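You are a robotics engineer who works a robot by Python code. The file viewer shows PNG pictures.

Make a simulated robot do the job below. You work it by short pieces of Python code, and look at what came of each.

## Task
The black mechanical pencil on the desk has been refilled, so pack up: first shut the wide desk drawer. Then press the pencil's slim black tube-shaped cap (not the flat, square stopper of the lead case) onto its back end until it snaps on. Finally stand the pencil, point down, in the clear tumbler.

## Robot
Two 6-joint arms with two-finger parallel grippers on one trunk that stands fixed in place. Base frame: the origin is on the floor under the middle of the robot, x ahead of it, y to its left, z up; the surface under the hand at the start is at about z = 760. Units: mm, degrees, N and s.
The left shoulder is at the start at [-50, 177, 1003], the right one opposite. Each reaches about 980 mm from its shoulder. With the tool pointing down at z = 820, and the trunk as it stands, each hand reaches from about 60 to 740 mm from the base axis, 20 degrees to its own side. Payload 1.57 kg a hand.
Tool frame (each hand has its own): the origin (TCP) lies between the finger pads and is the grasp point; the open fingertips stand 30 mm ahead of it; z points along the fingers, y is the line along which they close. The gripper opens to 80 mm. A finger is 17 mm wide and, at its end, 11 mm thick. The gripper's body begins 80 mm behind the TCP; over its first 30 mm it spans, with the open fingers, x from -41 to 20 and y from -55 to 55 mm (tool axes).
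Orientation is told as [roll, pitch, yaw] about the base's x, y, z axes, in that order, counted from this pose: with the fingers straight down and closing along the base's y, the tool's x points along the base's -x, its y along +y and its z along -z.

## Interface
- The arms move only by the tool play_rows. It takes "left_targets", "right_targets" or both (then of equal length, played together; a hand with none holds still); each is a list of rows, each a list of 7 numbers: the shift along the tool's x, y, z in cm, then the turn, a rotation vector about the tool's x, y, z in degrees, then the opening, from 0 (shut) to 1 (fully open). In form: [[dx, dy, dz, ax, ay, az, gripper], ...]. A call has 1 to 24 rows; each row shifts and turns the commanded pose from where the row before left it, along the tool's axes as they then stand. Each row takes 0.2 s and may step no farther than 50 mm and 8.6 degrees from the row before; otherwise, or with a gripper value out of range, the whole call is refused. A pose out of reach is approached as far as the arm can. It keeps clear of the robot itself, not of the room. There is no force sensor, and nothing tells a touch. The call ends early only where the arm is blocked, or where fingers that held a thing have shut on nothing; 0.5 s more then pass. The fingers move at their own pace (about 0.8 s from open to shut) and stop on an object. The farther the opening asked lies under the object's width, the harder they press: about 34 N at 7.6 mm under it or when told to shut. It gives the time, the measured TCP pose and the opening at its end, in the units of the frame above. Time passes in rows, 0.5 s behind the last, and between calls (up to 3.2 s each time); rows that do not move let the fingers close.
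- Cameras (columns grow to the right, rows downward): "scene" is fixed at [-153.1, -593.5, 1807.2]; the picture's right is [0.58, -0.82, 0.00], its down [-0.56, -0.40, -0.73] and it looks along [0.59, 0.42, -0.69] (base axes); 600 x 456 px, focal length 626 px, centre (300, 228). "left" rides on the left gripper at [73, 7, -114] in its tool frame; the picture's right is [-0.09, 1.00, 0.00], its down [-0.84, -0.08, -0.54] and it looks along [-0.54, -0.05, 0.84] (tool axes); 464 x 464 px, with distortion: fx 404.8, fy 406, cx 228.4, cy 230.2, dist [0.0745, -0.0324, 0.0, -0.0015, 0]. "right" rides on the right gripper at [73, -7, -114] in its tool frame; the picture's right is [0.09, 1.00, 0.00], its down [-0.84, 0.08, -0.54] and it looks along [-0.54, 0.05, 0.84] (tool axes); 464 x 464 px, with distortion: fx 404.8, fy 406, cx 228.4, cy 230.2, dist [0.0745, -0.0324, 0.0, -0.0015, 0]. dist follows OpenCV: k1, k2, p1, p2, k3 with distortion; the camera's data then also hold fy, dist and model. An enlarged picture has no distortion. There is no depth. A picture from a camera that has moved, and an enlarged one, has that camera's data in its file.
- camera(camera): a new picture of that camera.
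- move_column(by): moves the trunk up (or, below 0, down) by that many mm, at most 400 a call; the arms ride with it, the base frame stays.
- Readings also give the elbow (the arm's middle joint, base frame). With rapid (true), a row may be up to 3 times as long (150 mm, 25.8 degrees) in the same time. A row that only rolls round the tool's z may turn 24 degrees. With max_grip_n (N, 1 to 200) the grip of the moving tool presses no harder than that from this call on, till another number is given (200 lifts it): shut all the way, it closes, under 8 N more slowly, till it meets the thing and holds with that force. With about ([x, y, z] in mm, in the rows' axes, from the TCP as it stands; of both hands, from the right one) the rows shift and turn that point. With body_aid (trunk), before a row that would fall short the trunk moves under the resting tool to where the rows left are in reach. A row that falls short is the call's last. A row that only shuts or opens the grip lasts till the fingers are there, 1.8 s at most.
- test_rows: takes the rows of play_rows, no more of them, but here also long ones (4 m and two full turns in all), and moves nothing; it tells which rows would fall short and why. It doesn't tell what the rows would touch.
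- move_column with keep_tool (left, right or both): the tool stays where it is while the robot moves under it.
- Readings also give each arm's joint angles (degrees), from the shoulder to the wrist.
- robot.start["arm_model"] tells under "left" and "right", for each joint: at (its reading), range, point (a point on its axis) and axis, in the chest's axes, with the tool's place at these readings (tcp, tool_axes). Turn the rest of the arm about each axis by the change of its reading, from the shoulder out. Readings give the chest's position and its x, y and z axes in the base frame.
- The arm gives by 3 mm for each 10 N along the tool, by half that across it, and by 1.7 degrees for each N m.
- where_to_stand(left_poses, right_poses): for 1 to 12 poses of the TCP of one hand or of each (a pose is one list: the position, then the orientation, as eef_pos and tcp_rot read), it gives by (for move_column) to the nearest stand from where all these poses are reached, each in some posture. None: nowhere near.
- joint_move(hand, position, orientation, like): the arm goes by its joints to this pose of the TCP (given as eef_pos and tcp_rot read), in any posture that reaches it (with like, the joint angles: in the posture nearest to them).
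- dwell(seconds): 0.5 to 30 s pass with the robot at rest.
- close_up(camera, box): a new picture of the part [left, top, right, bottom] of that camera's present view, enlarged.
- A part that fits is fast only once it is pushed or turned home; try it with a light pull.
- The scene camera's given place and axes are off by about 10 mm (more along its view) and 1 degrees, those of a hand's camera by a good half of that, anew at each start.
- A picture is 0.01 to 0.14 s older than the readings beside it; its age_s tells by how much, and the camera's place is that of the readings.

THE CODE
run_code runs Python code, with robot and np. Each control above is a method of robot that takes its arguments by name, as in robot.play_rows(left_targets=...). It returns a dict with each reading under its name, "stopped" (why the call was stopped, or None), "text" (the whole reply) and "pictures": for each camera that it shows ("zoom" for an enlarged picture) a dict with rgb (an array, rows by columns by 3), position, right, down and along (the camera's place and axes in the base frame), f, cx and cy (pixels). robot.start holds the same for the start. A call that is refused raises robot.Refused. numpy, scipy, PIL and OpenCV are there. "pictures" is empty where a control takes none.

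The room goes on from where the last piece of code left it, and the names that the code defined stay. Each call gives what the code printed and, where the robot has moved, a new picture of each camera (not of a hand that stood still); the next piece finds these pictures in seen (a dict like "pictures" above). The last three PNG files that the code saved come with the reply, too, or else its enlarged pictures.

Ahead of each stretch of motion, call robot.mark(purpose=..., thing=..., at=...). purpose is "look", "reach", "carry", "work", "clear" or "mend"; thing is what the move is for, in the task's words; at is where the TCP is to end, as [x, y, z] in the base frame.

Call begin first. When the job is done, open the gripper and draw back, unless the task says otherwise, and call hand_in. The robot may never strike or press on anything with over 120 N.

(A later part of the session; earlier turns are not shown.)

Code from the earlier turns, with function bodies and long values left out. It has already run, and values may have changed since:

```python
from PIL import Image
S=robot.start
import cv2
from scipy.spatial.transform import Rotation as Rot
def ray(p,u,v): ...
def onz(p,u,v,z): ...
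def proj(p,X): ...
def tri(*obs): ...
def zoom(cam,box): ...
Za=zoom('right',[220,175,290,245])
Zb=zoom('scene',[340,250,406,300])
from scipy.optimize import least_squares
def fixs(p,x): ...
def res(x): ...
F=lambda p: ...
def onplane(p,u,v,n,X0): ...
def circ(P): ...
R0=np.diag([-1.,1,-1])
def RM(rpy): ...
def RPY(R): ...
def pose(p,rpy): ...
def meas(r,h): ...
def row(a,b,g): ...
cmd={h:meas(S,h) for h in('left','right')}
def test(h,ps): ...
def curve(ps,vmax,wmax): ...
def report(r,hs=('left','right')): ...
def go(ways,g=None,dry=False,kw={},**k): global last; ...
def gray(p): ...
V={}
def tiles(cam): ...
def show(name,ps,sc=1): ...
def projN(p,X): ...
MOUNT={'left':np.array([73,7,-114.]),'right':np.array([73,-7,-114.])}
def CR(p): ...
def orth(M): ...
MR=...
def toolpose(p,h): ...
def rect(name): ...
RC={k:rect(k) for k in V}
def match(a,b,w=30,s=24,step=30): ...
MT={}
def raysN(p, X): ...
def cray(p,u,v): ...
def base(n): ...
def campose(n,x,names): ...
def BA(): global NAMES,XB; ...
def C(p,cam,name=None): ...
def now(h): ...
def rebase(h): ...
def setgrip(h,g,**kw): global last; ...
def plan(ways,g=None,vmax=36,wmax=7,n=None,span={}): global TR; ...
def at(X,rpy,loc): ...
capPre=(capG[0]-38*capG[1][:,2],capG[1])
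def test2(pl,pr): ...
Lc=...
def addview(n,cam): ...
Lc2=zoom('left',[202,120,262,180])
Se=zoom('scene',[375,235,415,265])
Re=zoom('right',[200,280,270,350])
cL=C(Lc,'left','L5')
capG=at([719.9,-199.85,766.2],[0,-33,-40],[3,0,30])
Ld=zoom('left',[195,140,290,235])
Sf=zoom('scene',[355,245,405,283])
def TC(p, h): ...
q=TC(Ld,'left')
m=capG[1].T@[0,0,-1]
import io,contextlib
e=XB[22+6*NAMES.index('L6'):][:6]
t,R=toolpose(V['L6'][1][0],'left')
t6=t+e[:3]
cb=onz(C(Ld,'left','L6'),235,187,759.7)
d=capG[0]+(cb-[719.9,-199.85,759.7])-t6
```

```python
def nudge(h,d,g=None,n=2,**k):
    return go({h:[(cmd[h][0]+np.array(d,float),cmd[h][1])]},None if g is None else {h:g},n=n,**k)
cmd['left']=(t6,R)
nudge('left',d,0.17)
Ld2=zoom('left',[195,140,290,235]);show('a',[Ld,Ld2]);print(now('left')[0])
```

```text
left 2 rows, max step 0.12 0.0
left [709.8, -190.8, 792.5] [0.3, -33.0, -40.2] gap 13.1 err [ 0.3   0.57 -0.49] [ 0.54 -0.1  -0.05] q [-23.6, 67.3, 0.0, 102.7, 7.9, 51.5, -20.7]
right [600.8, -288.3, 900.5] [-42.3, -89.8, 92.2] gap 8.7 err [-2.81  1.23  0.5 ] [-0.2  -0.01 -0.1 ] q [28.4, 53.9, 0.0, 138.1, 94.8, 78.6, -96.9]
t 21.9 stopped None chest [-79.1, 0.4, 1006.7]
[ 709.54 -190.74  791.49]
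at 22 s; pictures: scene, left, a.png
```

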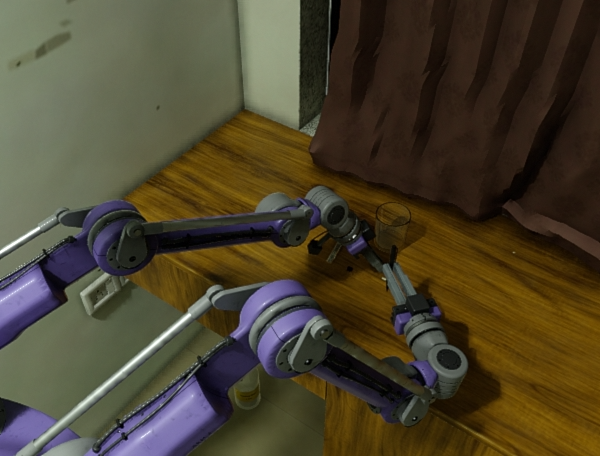

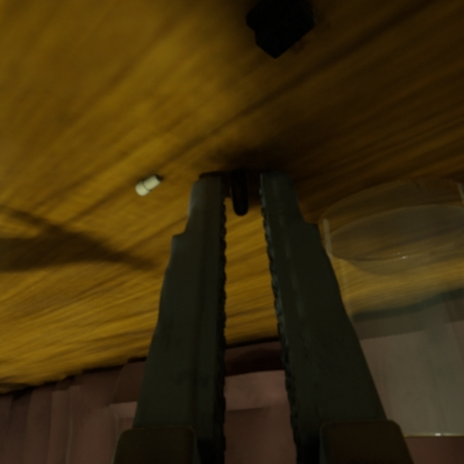

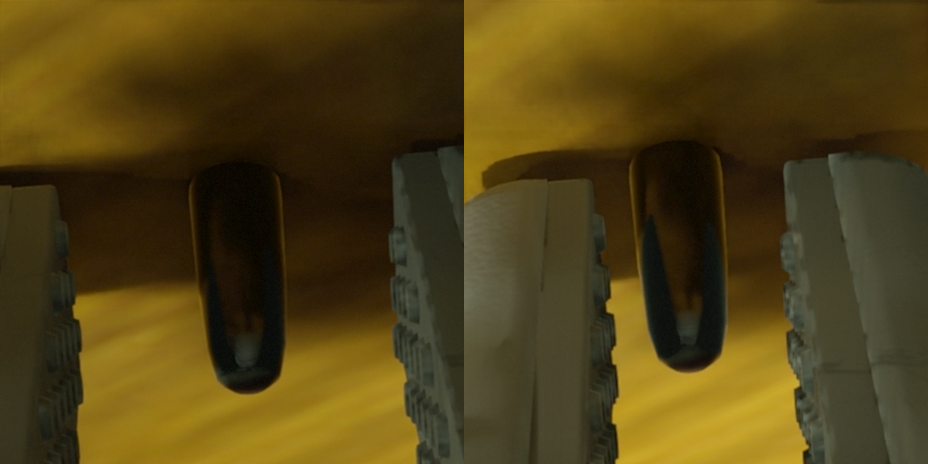

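```python
nudge('left',-0.8*cmd['left'][1][:,1]+[0,0,0.2])
Ld3=zoom('left',[195,140,290,235]);show('a',[Ld2,Ld3]);print(now('left')[0])
```

```text
left 2 rows, max step 0.04 0.0
left [709.7, -191.8, 793.1] [0.4, -33.0, -40.2] gap 13.1 err [ 0.72  0.19 -0.1 ] [ 0.6  -0.15  0.01] q [-23.7, 67.3, 0.0, 102.5, 7.8, 51.5, -20.5]
right [600.8, -288.3, 900.6] [-43.6, -89.8, 93.6] gap 8.7 err [-2.81  1.23  0.6 ] [-0.2  -0.01 -0.  ] q [28.4, 53.9, 0.0, 138.1, 94.9, 78.6, -96.9]
t 22.7 stopped None chest [-79.1, 0.4, 1006.7]
[ 708.48 -192.9   793.81]
at 23 s; pictures: scene, a.png
```

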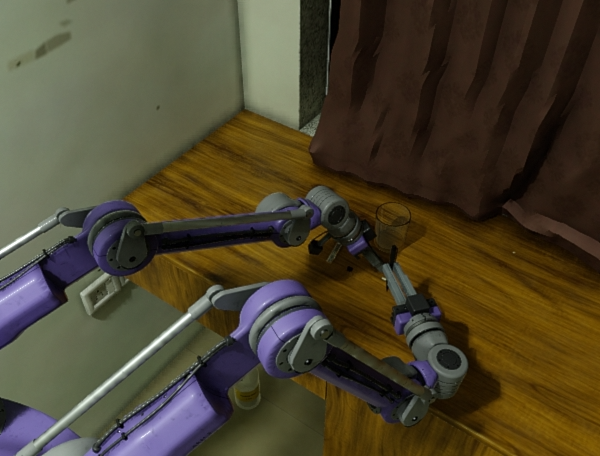

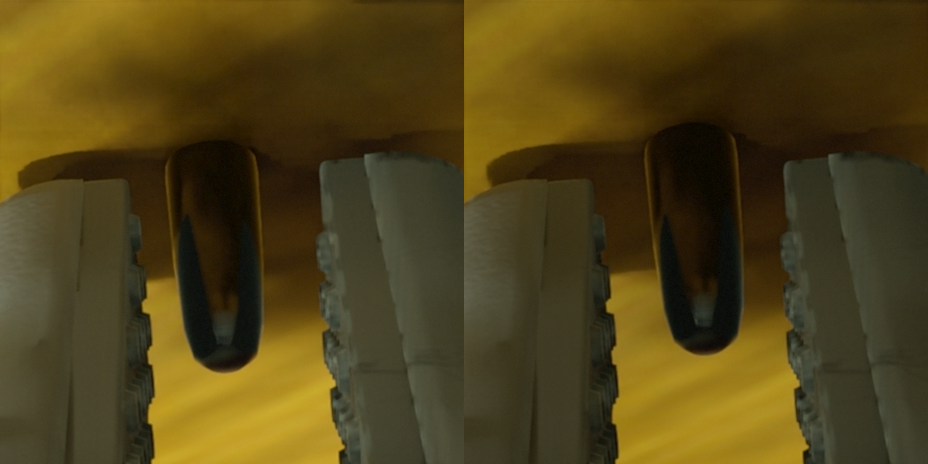

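```python
with contextlib.redirect_stdout(io.StringIO()): addview('L7','left')
e=XB[22+6*NAMES.index('L7'):][:6];t,R=toolpose(V['L7'][1][0],'left');t7=t+e[:3];R7=R;print(t7,e,RPY(R))
cb=onz(C(Ld3,'left','L7'),226.5,148,759.7);capL=R.T@(cb-t7);capAx=R.T@[0,0,-1];print('cap',cb,capL,capAx)
setgrip('left',0)
Ld4=zoom('left',[195,140,290,235]);show('a',[Ld3,Ld4],1.5)
```

```text
[ 709.36 -192.28  793.59] [ 0.87  0.62 -0.22  0.04  0.03  0.01] [  0.26 -33.09 -40.13]
cap [ 719.69 -200.27  759.7 ] [ 7.57  0.39 35.52] [ 0.55 -0.    0.84]
left [709.6, -191.9, 793.1] [0.4, -33.0, -40.2] gap 5.4 err [ 0.62  0.09 -0.1 ] [ 0.6  -0.15  0.01] q [-23.7, 67.2, 0.0, 102.5, 7.8, 51.5, -20.5]
t 23.3 stopped None chest [-79.1, 0.4, 1006.7]
at 23 s; pictures: scene, left, a.png
```

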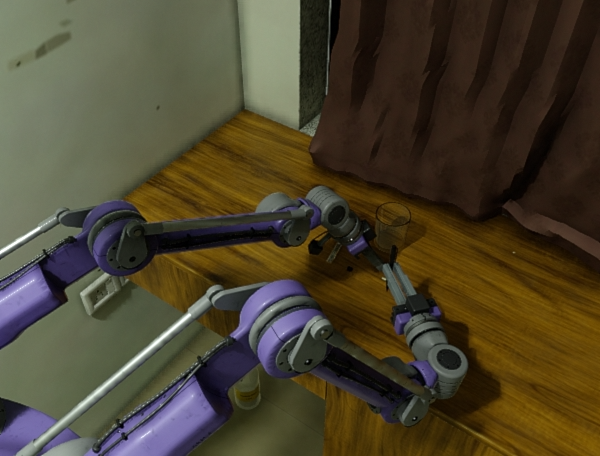

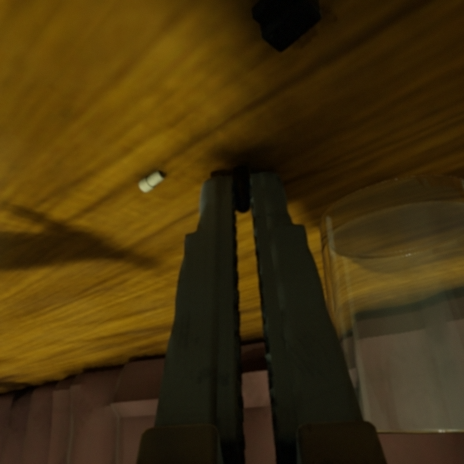

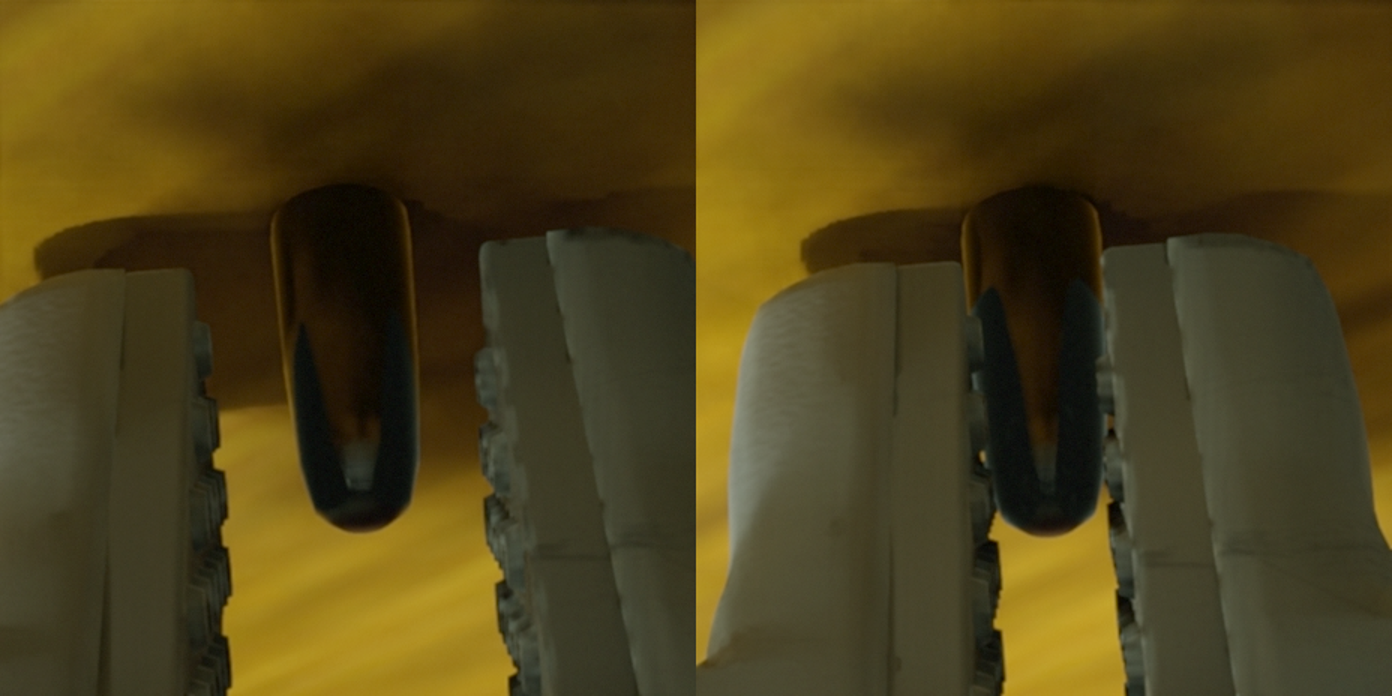

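```python
capL=np.array([7.5,0,35.45]);cmd['left']=(t7,R7)
rp=[0,-33.1,-40]
ps=[at(X,rp,capL) for X in([716,-200,815],[672,-226,950],[632,-258,984],[617.2,-268.8,974])]
robot.mark(purpose='carry',thing="pencil's cap",at=[float(x) for x in ps[-1][0]])
r8=go({'left':ps},vmax=24)
def look(tag='a'):
    l=zoom('left',[198,120,276,198]);r=zoom('right',[195,290,273,368]);s=zoom('scene',[372,222,422,260])
    return l,r,s
def showlook(k):
    show('a',k[:2],1.5);Image.fromarray((255*(k[2]['rgb']/255.)**.5).astype(np.uint8)).resize((1200,912),Image.BICUBIC).save('b.png')
K1=look();showlook(K1)
```

```text
left 14 rows, max step 2.55 0.09
left [605.4, -258.9, 1008.4] [-0.2, -32.9, -39.8] gap 5.4 err [-1.78  1.49  0.61] [-0.    0.26  0.09] q [-33.9, 41.1, 0.0, 89.0, 0.0, 50.9, -7.4]
right [600.7, -288.4, 900.6] [-44.6, -89.8, 94.5] gap 8.7 err [-2.91  1.13  0.6 ] [-0.2  -0.02 -0.1 ] q [28.4, 53.9, 0.0, 138.1, 94.8, 78.6, -96.9]
t 26.5 stopped None chest [-79.2, 0.4, 1006.7]
at 26 s; pictures: scene, left, a.png, b.png
```

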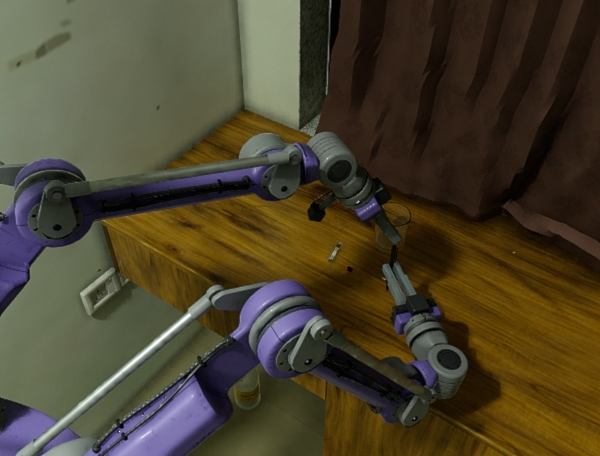

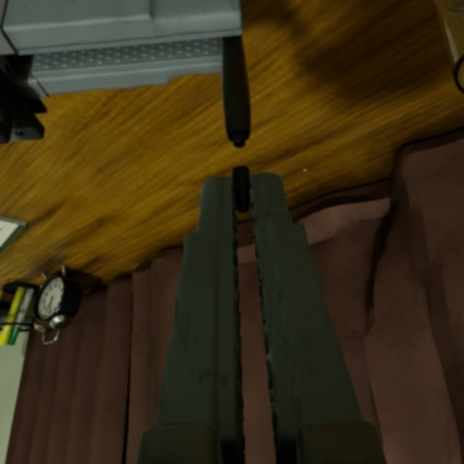

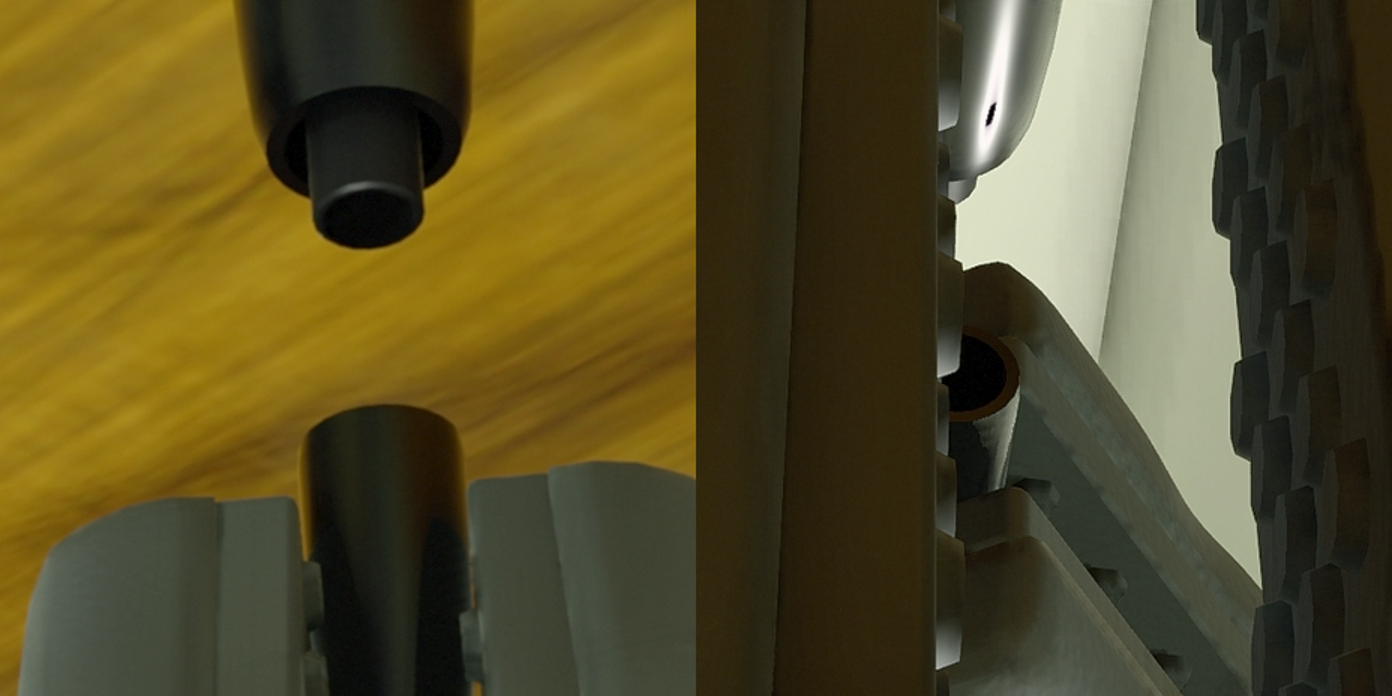

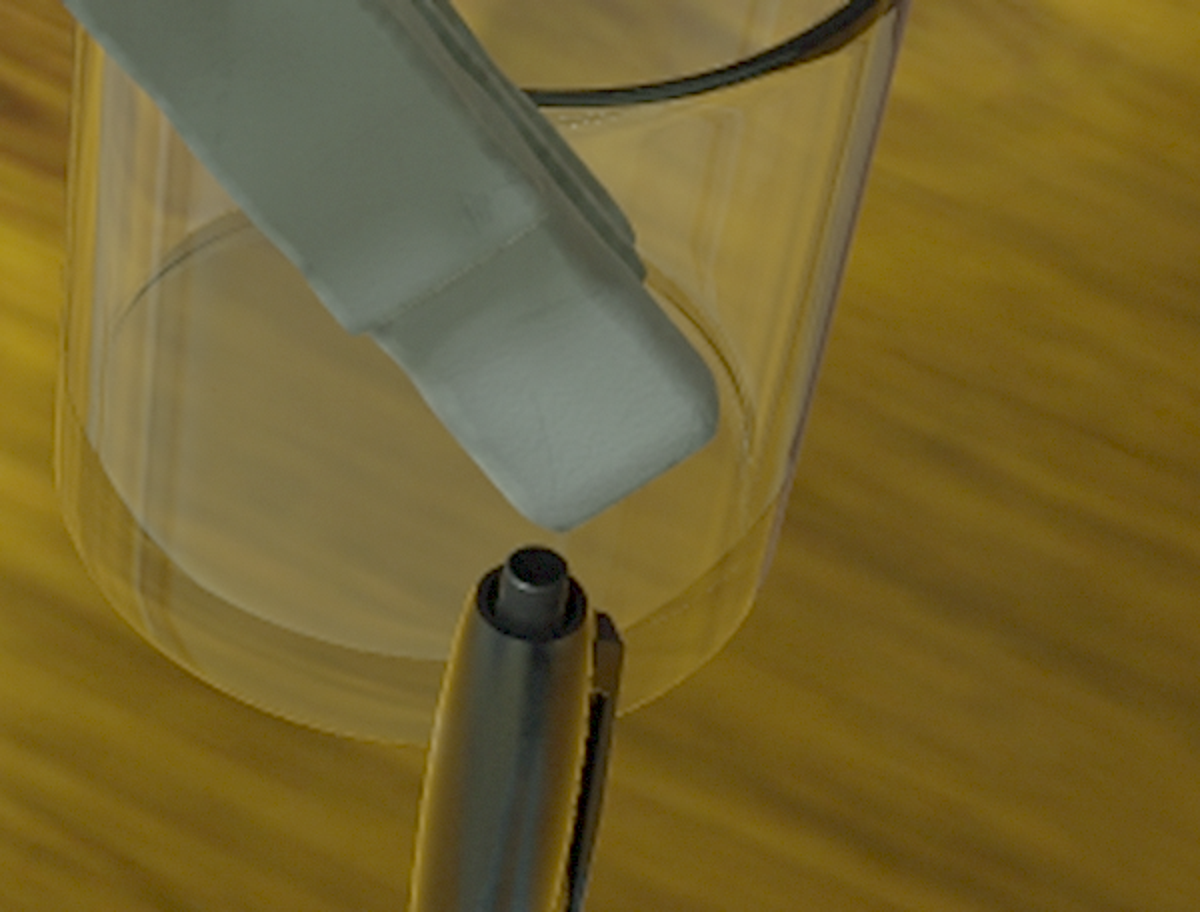

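```python
def circle(c,ax,r,n=90):
    ax=np.array(ax,float);ax/=np.linalg.norm(ax);a=np.cross(ax,[0,1,0.01]);a/=np.linalg.norm(a);b=np.cross(ax,a);t=np.linspace(0,2*np.pi,n)[:,None]
    return np.array(c)+r*(np.cos(t)*a+np.sin(t)*b)
def over(p,q,cs,sc=2,gam=.55):
    im=cv2.resize((255*(p['rgb']/255.)**gam).astype(np.uint8),None,fx=sc,fy=sc,interpolation=cv2.INTER_CUBIC)
    for c in cs:
        for u,v in projN(q,c)[::2]: cv2.circle(im,(int(round(u*sc)),int(round(v*sc))),1,(255,0,0),-1)
    return im
Rz=zoom('right',[212,295,258,341]);Lz=zoom('left',[217,126,267,176])
Image.fromarray(np.hstack([over(Lz,None,[]),over(Rz,None,[])])).save('a.png')
```

```text
at 26 s; pictures: a.png
```

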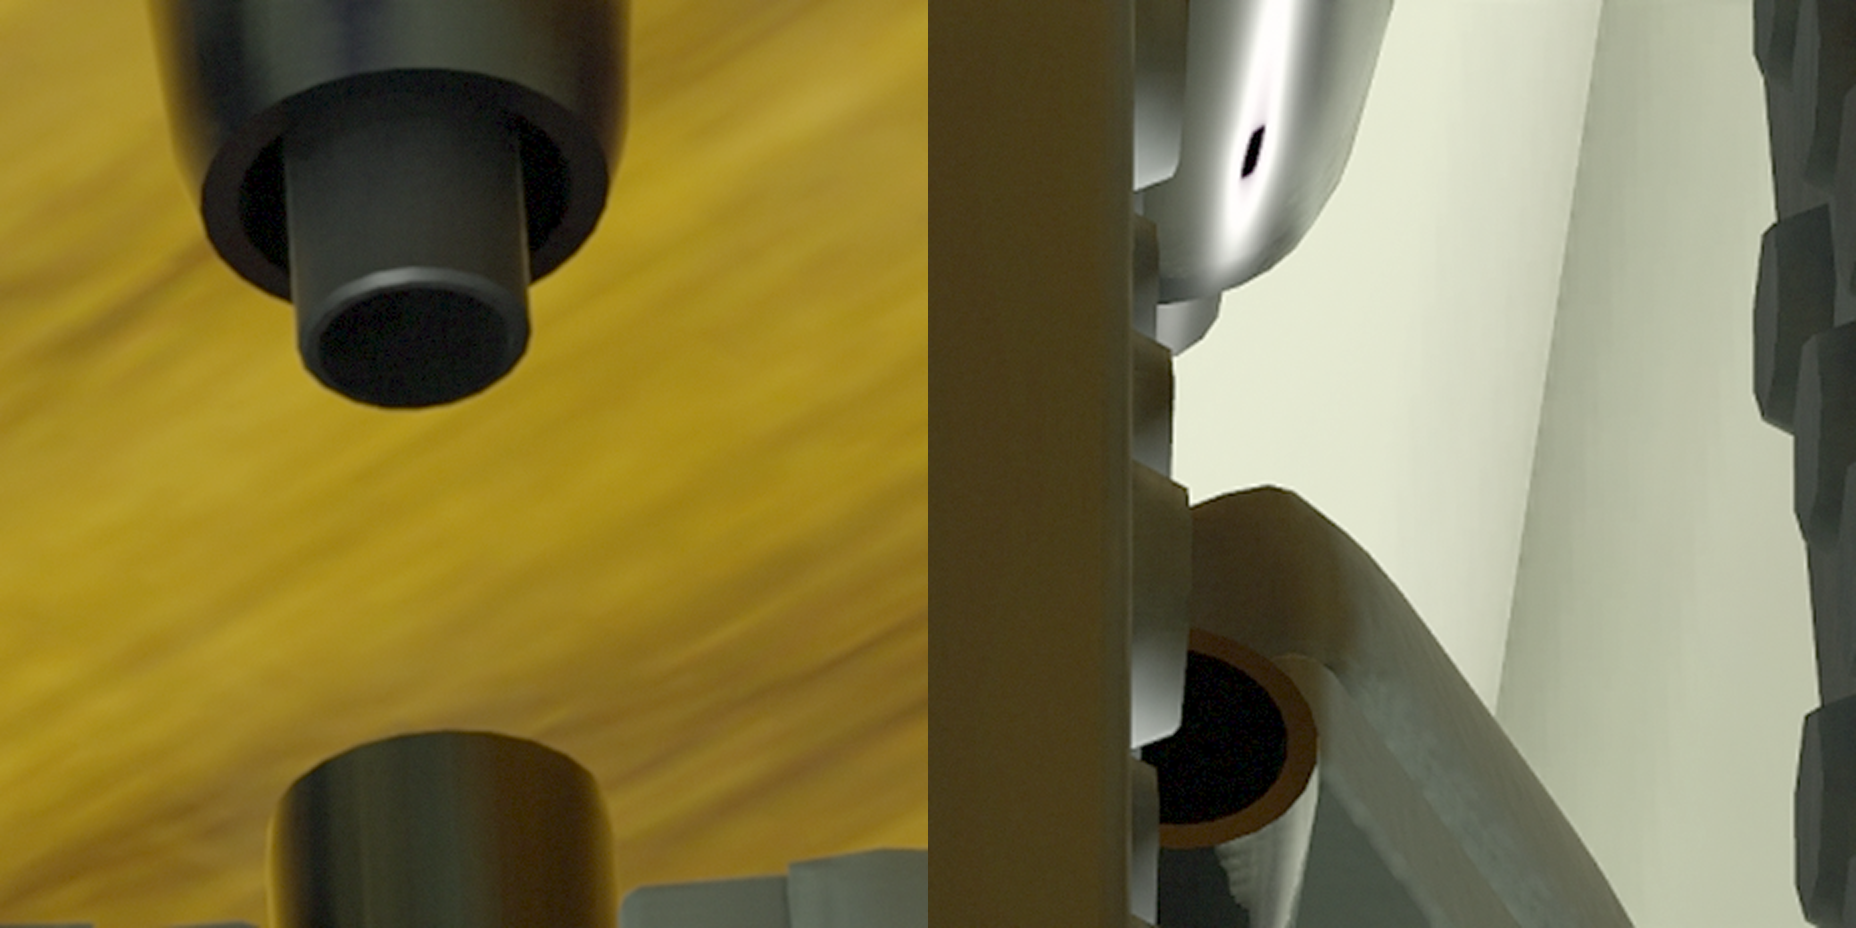

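```python
def cres(q,pts,c,ax,r,sc=2):
    ax=np.array(ax,float);return np.array([np.linalg.norm(onplane(q,u/sc,v/sc,ax,c)-c)-r for u,v in pts])
Ls=[(299,345),(318,382),(365,404),(415,409),(470,399),(512,370),(531,330),(420,267),(350,282),(490,282)]
Lb=[(202,208),(225,258),(285,300),(540,278),(590,228),(609,180),(585,122),(510,80),(420,68),(320,85),(240,133)]
Lm=[(280,800),(300,775),(370,740),(440,731),(520,738),(580,767),(600,795)]
Rb_=[(230,302),(262,299),(295,291),(335,274),(368,250)];Rs=[(249,356),(272,340),(289,318)]
Rm=[(265,628),(310,641),(352,666),(378,700),(389,740),(376,786),(340,824),(290,845),(240,849)]
Ri=[(260,649),(305,663),(343,695),(359,740),(345,778),(300,812),(240,825)]
qL,qR=TC(Lz,'left'),TC(Rz,'right');RL,RR=now('left')[1],now('right')[1]
uR=np.array([-1,0,0.0])
def res(x):
    cL,sR,D=x[:3],x[3:6],x[6:9];rs,rb,rm,ri,h=x[9:];uW=RR@uR;uL=RL.T@uW;aR=RR.T@RL@capAx
    sL=cL-RL.T@D;mR=sR+RR.T@D
    return np.r_[cres(qL,Ls,sL,uL,rs),cres(qL,Lb,sL-h*uL,uL,rb),cres(qL,Lm,cL,capAx,rm),cres(qR,Rb_,sR-h*uR,uR,rb),cres(qR,Rs,sR,uR,rs),cres(qR,Rm,mR,aR,rm),cres(qR,Ri,mR,aR,ri)]/0.04
x0=np.r_[capL,-61.3,0,25.5,0,0,12,2.5,4.4,3.45,2.8,3.7]
s=least_squares(lambda x:np.r_[res(x),(x[:6]-x0[:6])/0.6],x0);XF=s.x;print(XF,res(XF).std(),np.sqrt(np.diag(np.linalg.inv(s.jac.T@s.jac))))
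print('axes',RR@uR,-RL@capAx)
cL,sR,D=XF[:3],XF[3:6],XF[6:9];rs,rb,rm,ri,hs=XF[9:];uL=RL.T@RR@uR;sL=cL-RL.T@D
print('D in right tool',RR.T@D)
Image.fromarray(np.hstack([over(Lz,qL,[circle(sL,uL,rs),circle(sL-hs*uL,uL,rb),circle(cL,capAx,rm)]),over(Rz,qR,[circle(sR,uR,rs),circle(sR-hs*uR,uR,rb),circle(sR+RR.T@D,uR,rm)])])).save('a.png')
Lw=zoom('left',[150,20,350,220]);Rw=zoom('right',[60,0,420,360]);qw=TC(Lw,'left');qr=TC(Rw,'right')
prof=[(3.7,4.4),(23,5.7),(56,4.86),(76,4.64),(92,4.9)]
Image.fromarray(np.hstack([over(Lw,qw,[circle(sL-a*uL,uL,r,30) for a,r in prof]),over(Rw,qr,[circle(sR-a*uR,uR,r,30) for a,r in prof])])).save('b.png')
```

```text
[  7.68   0.02  35.07 -61.63   0.01  25.54  -2.07   1.32  13.83   2.52
   4.43   3.49   2.76   3.8 ] 0.9948634999535358 [0.21 0.02 0.47 0.38 0.03 0.39 0.03 0.04 0.04 0.01 0.02 0.02 0.02 0.02]
axes [-0.  0.  1.] [0.01 0.   1.  ]
D in right tool [-13.84   2.39  -0.37]
at 26 s; pictures: a.png, b.png
```

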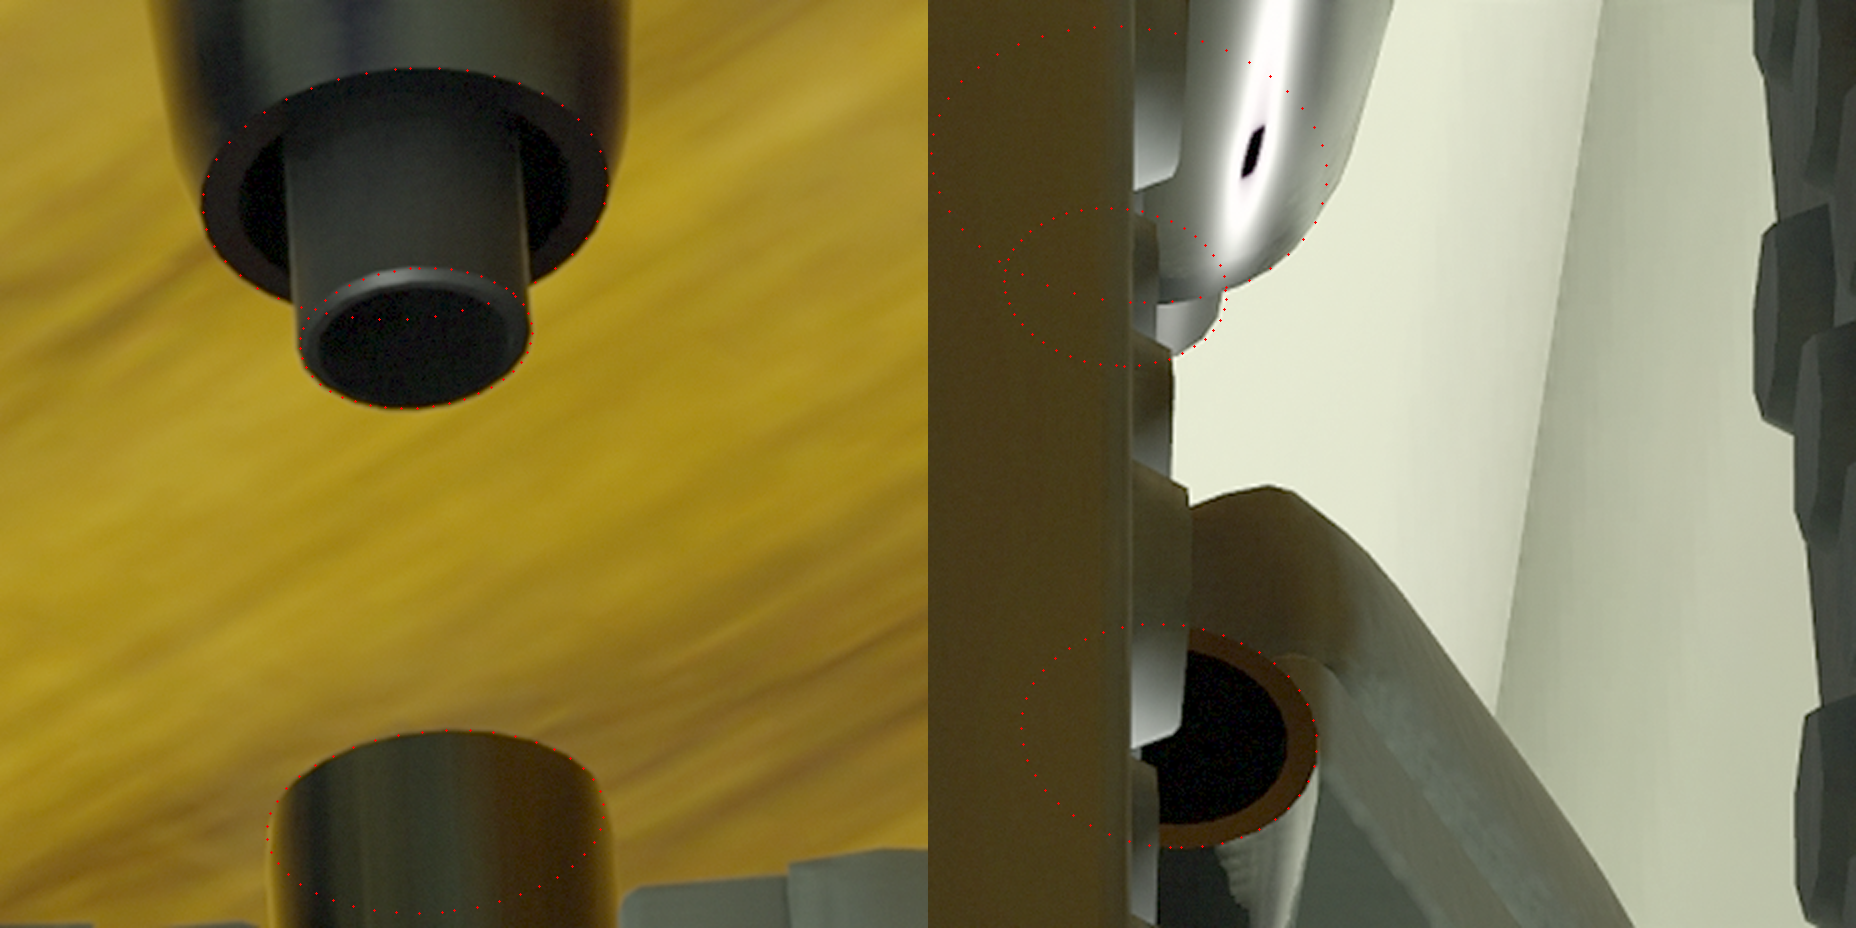

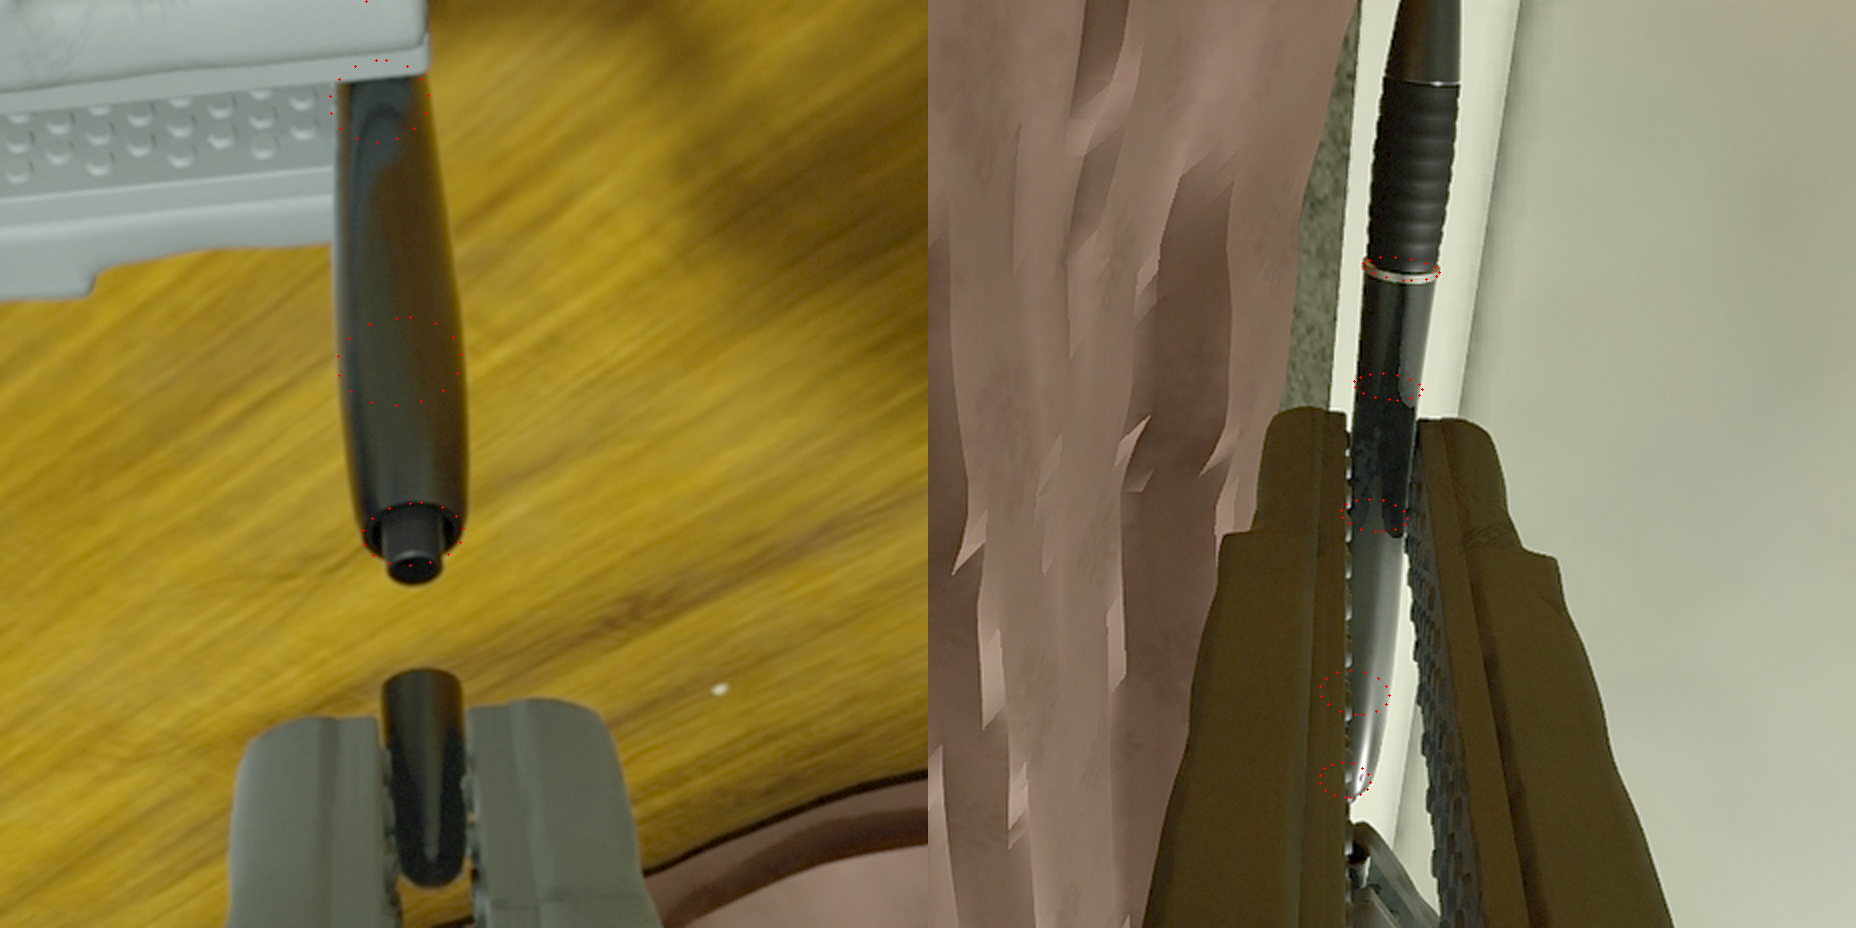

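```python
robot.mark(purpose='carry',thing="pencil's cap",at=[607.5,-260.2,996])
r9=go({'left':[(cmd['left'][0]+[2.0,-1.28,-5],cmd['left'][1]),(cmd['left'][0]+[2.07,-1.32,-8.8],cmd['left'][1])]},n=6)
def peek(D0):
    global Lz,Rz,qL,qR,RL,RR
    Rz=zoom('right',[212,295,258,341]);Lz=zoom('left',[217,136,267,186]);qL,qR=TC(Lz,'left'),TC(Rz,'right');RL,RR=toolpose(Lz,'left')[1],toolpose(Rz,'right')[1]
    draw(D0)
def draw(D):
    D=np.array(D,float);uL=RL.T@RR@uR;sL=cL-RL.T@D
    Image.fromarray(np.hstack([over(Lz,qL,[circle(sL,uL,rs),circle(sL-hs*uL,uL,rb),circle(cL,capAx,rm)]),over(Rz,qR,[circle(sR,uR,rs),circle(sR-hs*uR,uR,rb),circle(sR+RR.T@D,uR,rm)])])).save('a.png')
def solve(Ls,Lb,Rm,Ri=[]):
    uL=RL.T@RR@uR;aR=RR.T@RL@capAx
    def res(D):
        sL=cL-RL.T@D;mR=sR+RR.T@D
        return np.r_[cres(qL,Ls,sL,uL,rs),cres(qL,Lb,sL-hs*uL,uL,rb),cres(qR,[(u-928,v) for u,v in Rm],mR,aR,rm),cres(qR,[(u-928,v) for u,v in Ri],mR,aR,ri)]
    s=min([least_squares(res,[0,0,z]) for z in(-3,0,3,6)],key=lambda s:s.cost);print('D',s.x,'res',s.fun.std());return s.x
peek([0,0,5])
```

```text
left 6 rows, max step 0.22 0.0
left [610.7, -260.9, 999.6] [-0.2, -32.9, -39.8] gap 5.4 err [1.45 0.81 0.61] [-0.    0.26  0.09] q [-33.7, 42.4, 0.0, 89.7, 0.2, 51.0, -7.7]
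right [600.8, -288.3, 900.5] [-41.5, -89.8, 91.5] gap 8.7 err [-2.81  1.23  0.5 ] [-0.2  -0.01 -0.  ] q [28.4, 53.9, 0.0, 138.1, 94.8, 78.6, -96.9]
t 27.8 stopped None chest [-79.1, 0.4, 1006.7]
at 28 s; pictures: scene, right, left, a.png
```

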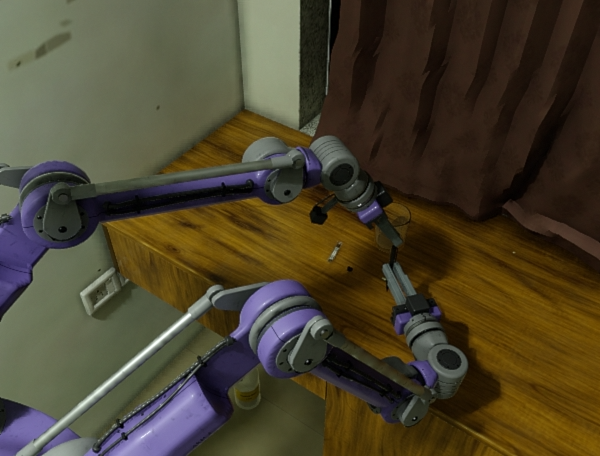

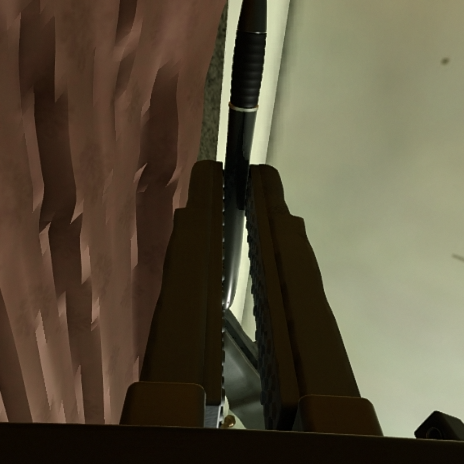

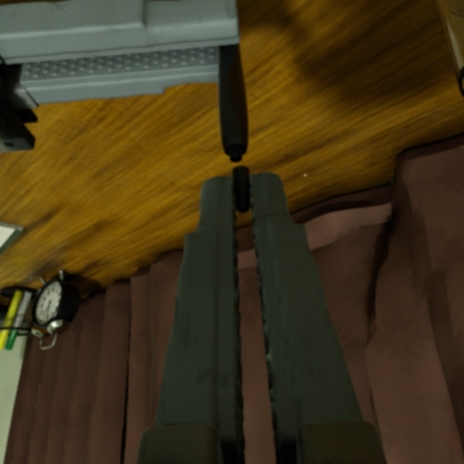

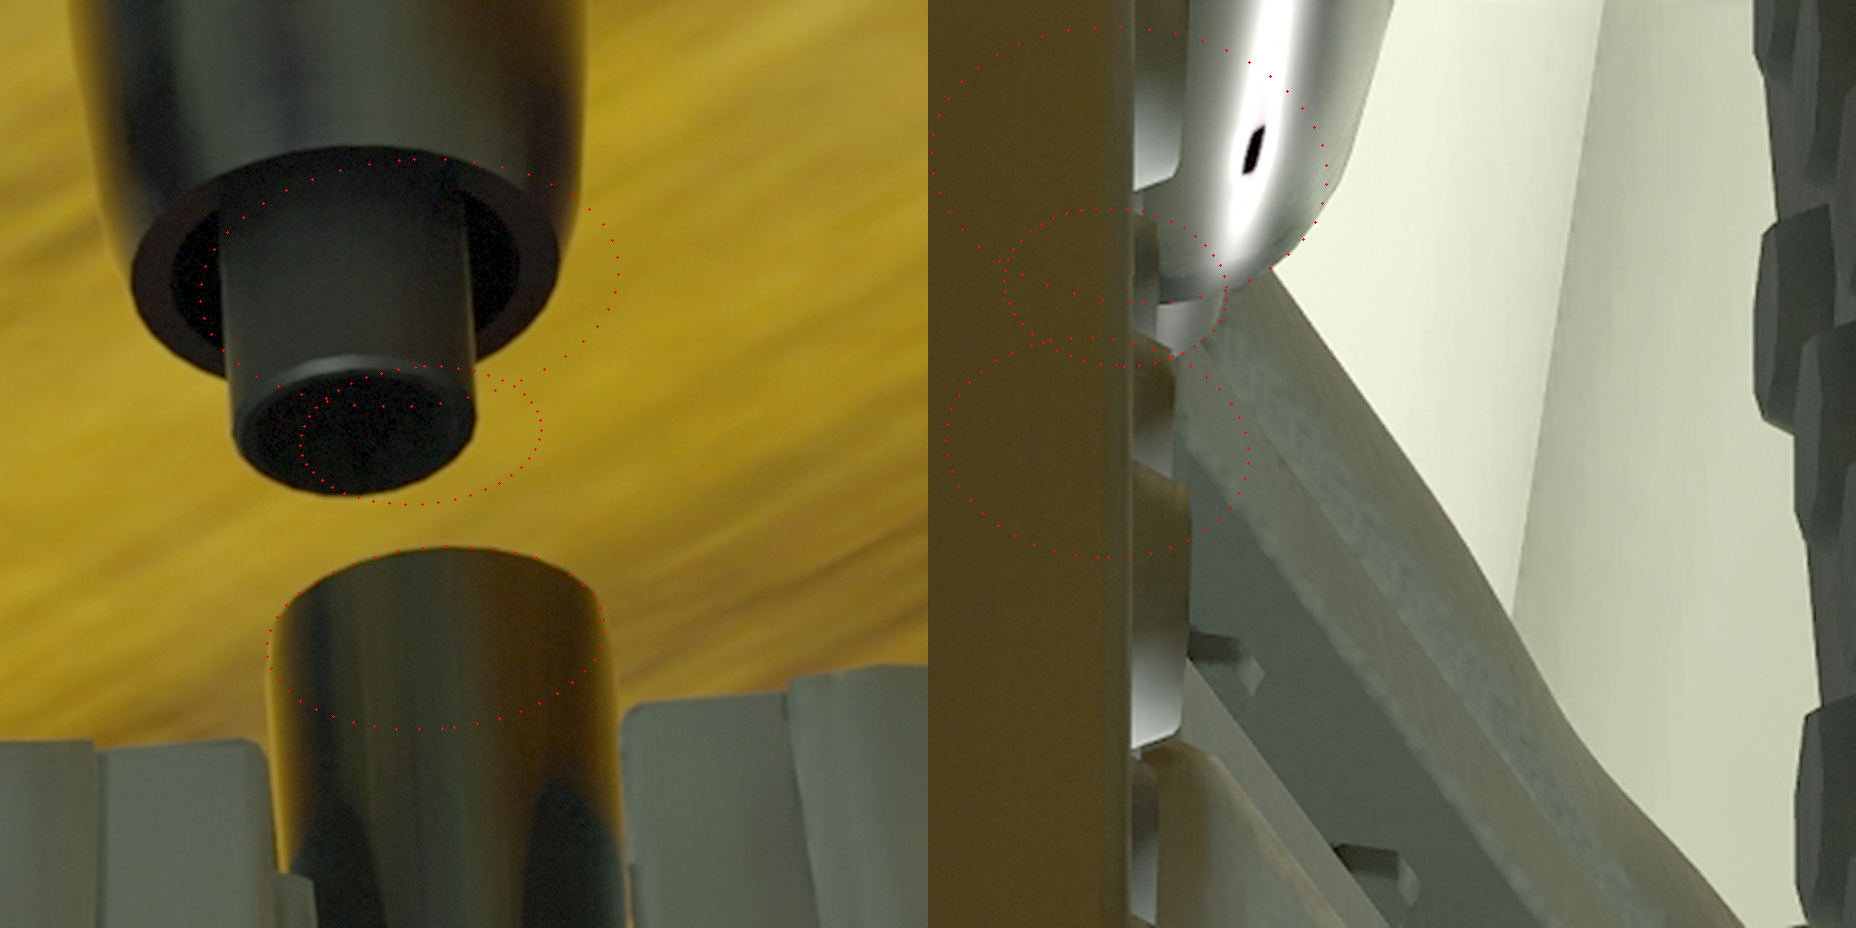

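```python
CH=np.array([-79.1,0.4,1006.7]);CA=orth(np.array(last['chest axes']).T)
def IK(ps,h='left'):
    sg=1 if h=='left' else -1
    p=CA.T@(ps[0]-CH);R=CA.T@ps[1];W=p-220.05*R[:,2]-[30,sg*176.6,0]
    q1=np.arctan2(W[1],W[0]);r=np.hypot(W[0],W[1])-100.05;z=W[2];a,b=343.2,316.8;d=np.hypot(r,z);th=np.arctan2(r,z)
    q2=th-np.arccos((a*a+d*d-b*b)/(2*a*d));q4=th+np.arccos((b*b+d*d-a*a)/(2*b*d))
    M=Rot.from_euler('z',-q1).as_matrix()@R;zz=M[:,2];q6=np.arccos(zz[0]);q5=np.arctan2(-zz[1],-zz[2])
    B=Rot.from_euler('x',-q5).as_matrix()@Rot.from_euler('y',q6-np.pi/2).as_matrix()@R0;N=B.T@M;q7=-np.arctan2(N[1,0],N[0,0])
    return np.degrees([sg*q1,q2,q4,sg*q5,q6,sg*q7])
print(IK(meas(last,'left')),last['left_joint angles'],IK(meas(last,'right'),'right'),last['right_joint angles'])
# history of true commanded poses of the left hand
def comp(c,a,b): return (c[0]+c[1]@a[1].T@(b[0]-a[0]),c[1]@a[1].T@b[1])
H=[];c=meas(S,'left')
for p,rpy,q in [([325,105,830],[0,-10,0],[-12.5,7.0,142.3,-4.0,72.8,13.2]),([336,105,733],[0,-12,0],[-11.9,30,166.1,-4.4,70.7,12.7]),([446,105,728],[0,-30,0],[-10.5,37.6,163.5,-8.1,53.2,13.1]),([451,105,728],[0,-30,0],[-10.3,37.7,162.4,-8,53.3,12.9]),([425,98,825],[0,-33,-5],[-11.2,16.4,149.9,-6.1,49.8,8.6]),([565,0,875],[0,-40,-40],[-10.1,26.8,128.4,23.1,49.3,-40.3])]:
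    c=pose(p,rpy);H.append((c,q))
c=comp(c,pose([563.5,-1.5,876.22],[.22,-39.75,-39.96]),capPre);H.append((c,[-23,59.8,104.5,8.9,51.6,-21.6]))
c=comp(c,pose([696.37,-175.46,825.33],[-.3,-33.14,-39.84]),capG);H.append((c,[-23.6,67,103.4,8.5,51.4,-20.8]))
c=(c[0]+[1.3,-.21,2.06],c[1]);H.append((c,[-23.6,67.3,102.7,7.9,51.5,-20.7]))
c=(c[0]+[-.51,-.61,.2],c[1]);H.append((c,[-23.7,67.25,102.5,7.8,51.5,-20.5]))
c=comp(c,(t7,R7),ps[-1]);H.append((c,[-33.9,41.1,89,0,50.9,-7.4]))
c=(c[0]+[2.07,-1.32,-8.8],c[1]);H.append((c,[-33.7,42.4,89.7,.2,51,-7.7]))
pq=IK(meas(S,'left'))
for c,q in H:
    k=IK(c);print('dq',k-pq,'  err',np.array(q)-k);pq=k
```

```text
[-33.77  42.59  89.48   0.04  50.99  -7.58] [-33.7, 42.4, 0.0, 89.7, 0.2, 51.0, -7.7] [ 28.46  53.85 138.06  94.84  78.74 -96.94] [28.4, 53.9, 0.0, 138.1, 94.8, 78.6, -96.9]
dq [ -7.05 -19.42  64.25  -3.29  -9.6    7.7 ]   err [-0.09 -0.26 -0.46 -0.09  0.01  0.2 ]
dq [ 0.58 22.62 22.57 -0.28 -1.99 -0.46]   err [-0.07  0.12  0.78 -0.22 -0.1   0.17]
dq [  1.45   7.81  -1.78  -3.73 -17.71   0.49]   err [-0.12 -0.09 -0.04 -0.19  0.11  0.08]
dq [ 0.13  0.16 -0.78  0.09 -0.02 -0.16]   err [-0.05 -0.15 -0.36 -0.19  0.23  0.03]
dq [ -0.8  -21.   -12.69   1.96  -3.33  -4.86]   err [-0.15 -0.45 -0.17 -0.24  0.06  0.6 ]
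dq [  1.21  10.21 -21.4   29.67  -0.42 -48.92]   err [-0.26 -0.26 -0.27 -0.72 -0.03  0.62]
dq [-13.24  32.71 -23.8  -14.89   2.2   19.24]   err [ 0.08  0.03 -0.37 -0.03  0.07  0.07]
dq [-0.67  7.37 -1.76 -0.85 -0.05  0.91]   err [ 0.15 -0.14  0.29  0.42 -0.08 -0.04]
dq [ 0.02  0.14 -0.56  0.01  0.   -0.02]   err [ 0.14  0.02  0.14 -0.19  0.01  0.08]
dq [-0.06 -0.08  0.05 -0.05 -0.01  0.08]   err [ 0.1   0.04 -0.11 -0.24  0.02  0.2 ]
dq [-10.12 -25.69 -13.67  -7.92  -0.69  12.94]   err [ 0.02 -0.42  0.06 -0.12  0.11  0.37]
dq [ 0.06  0.75  0.98  0.05  0.   -0.08]   err [ 0.16  0.13 -0.22  0.03  0.21  0.15]
at 28 s; pictures: none, as the robot has not moved
```

```python
K2=look();D1=XF[6:9].copy()
Image.fromarray(np.hstack([over(K1[1],None,[]),over(K2[1],None,[])])).save('a.png')
```

```text
at 28 s; pictures: a.png
```

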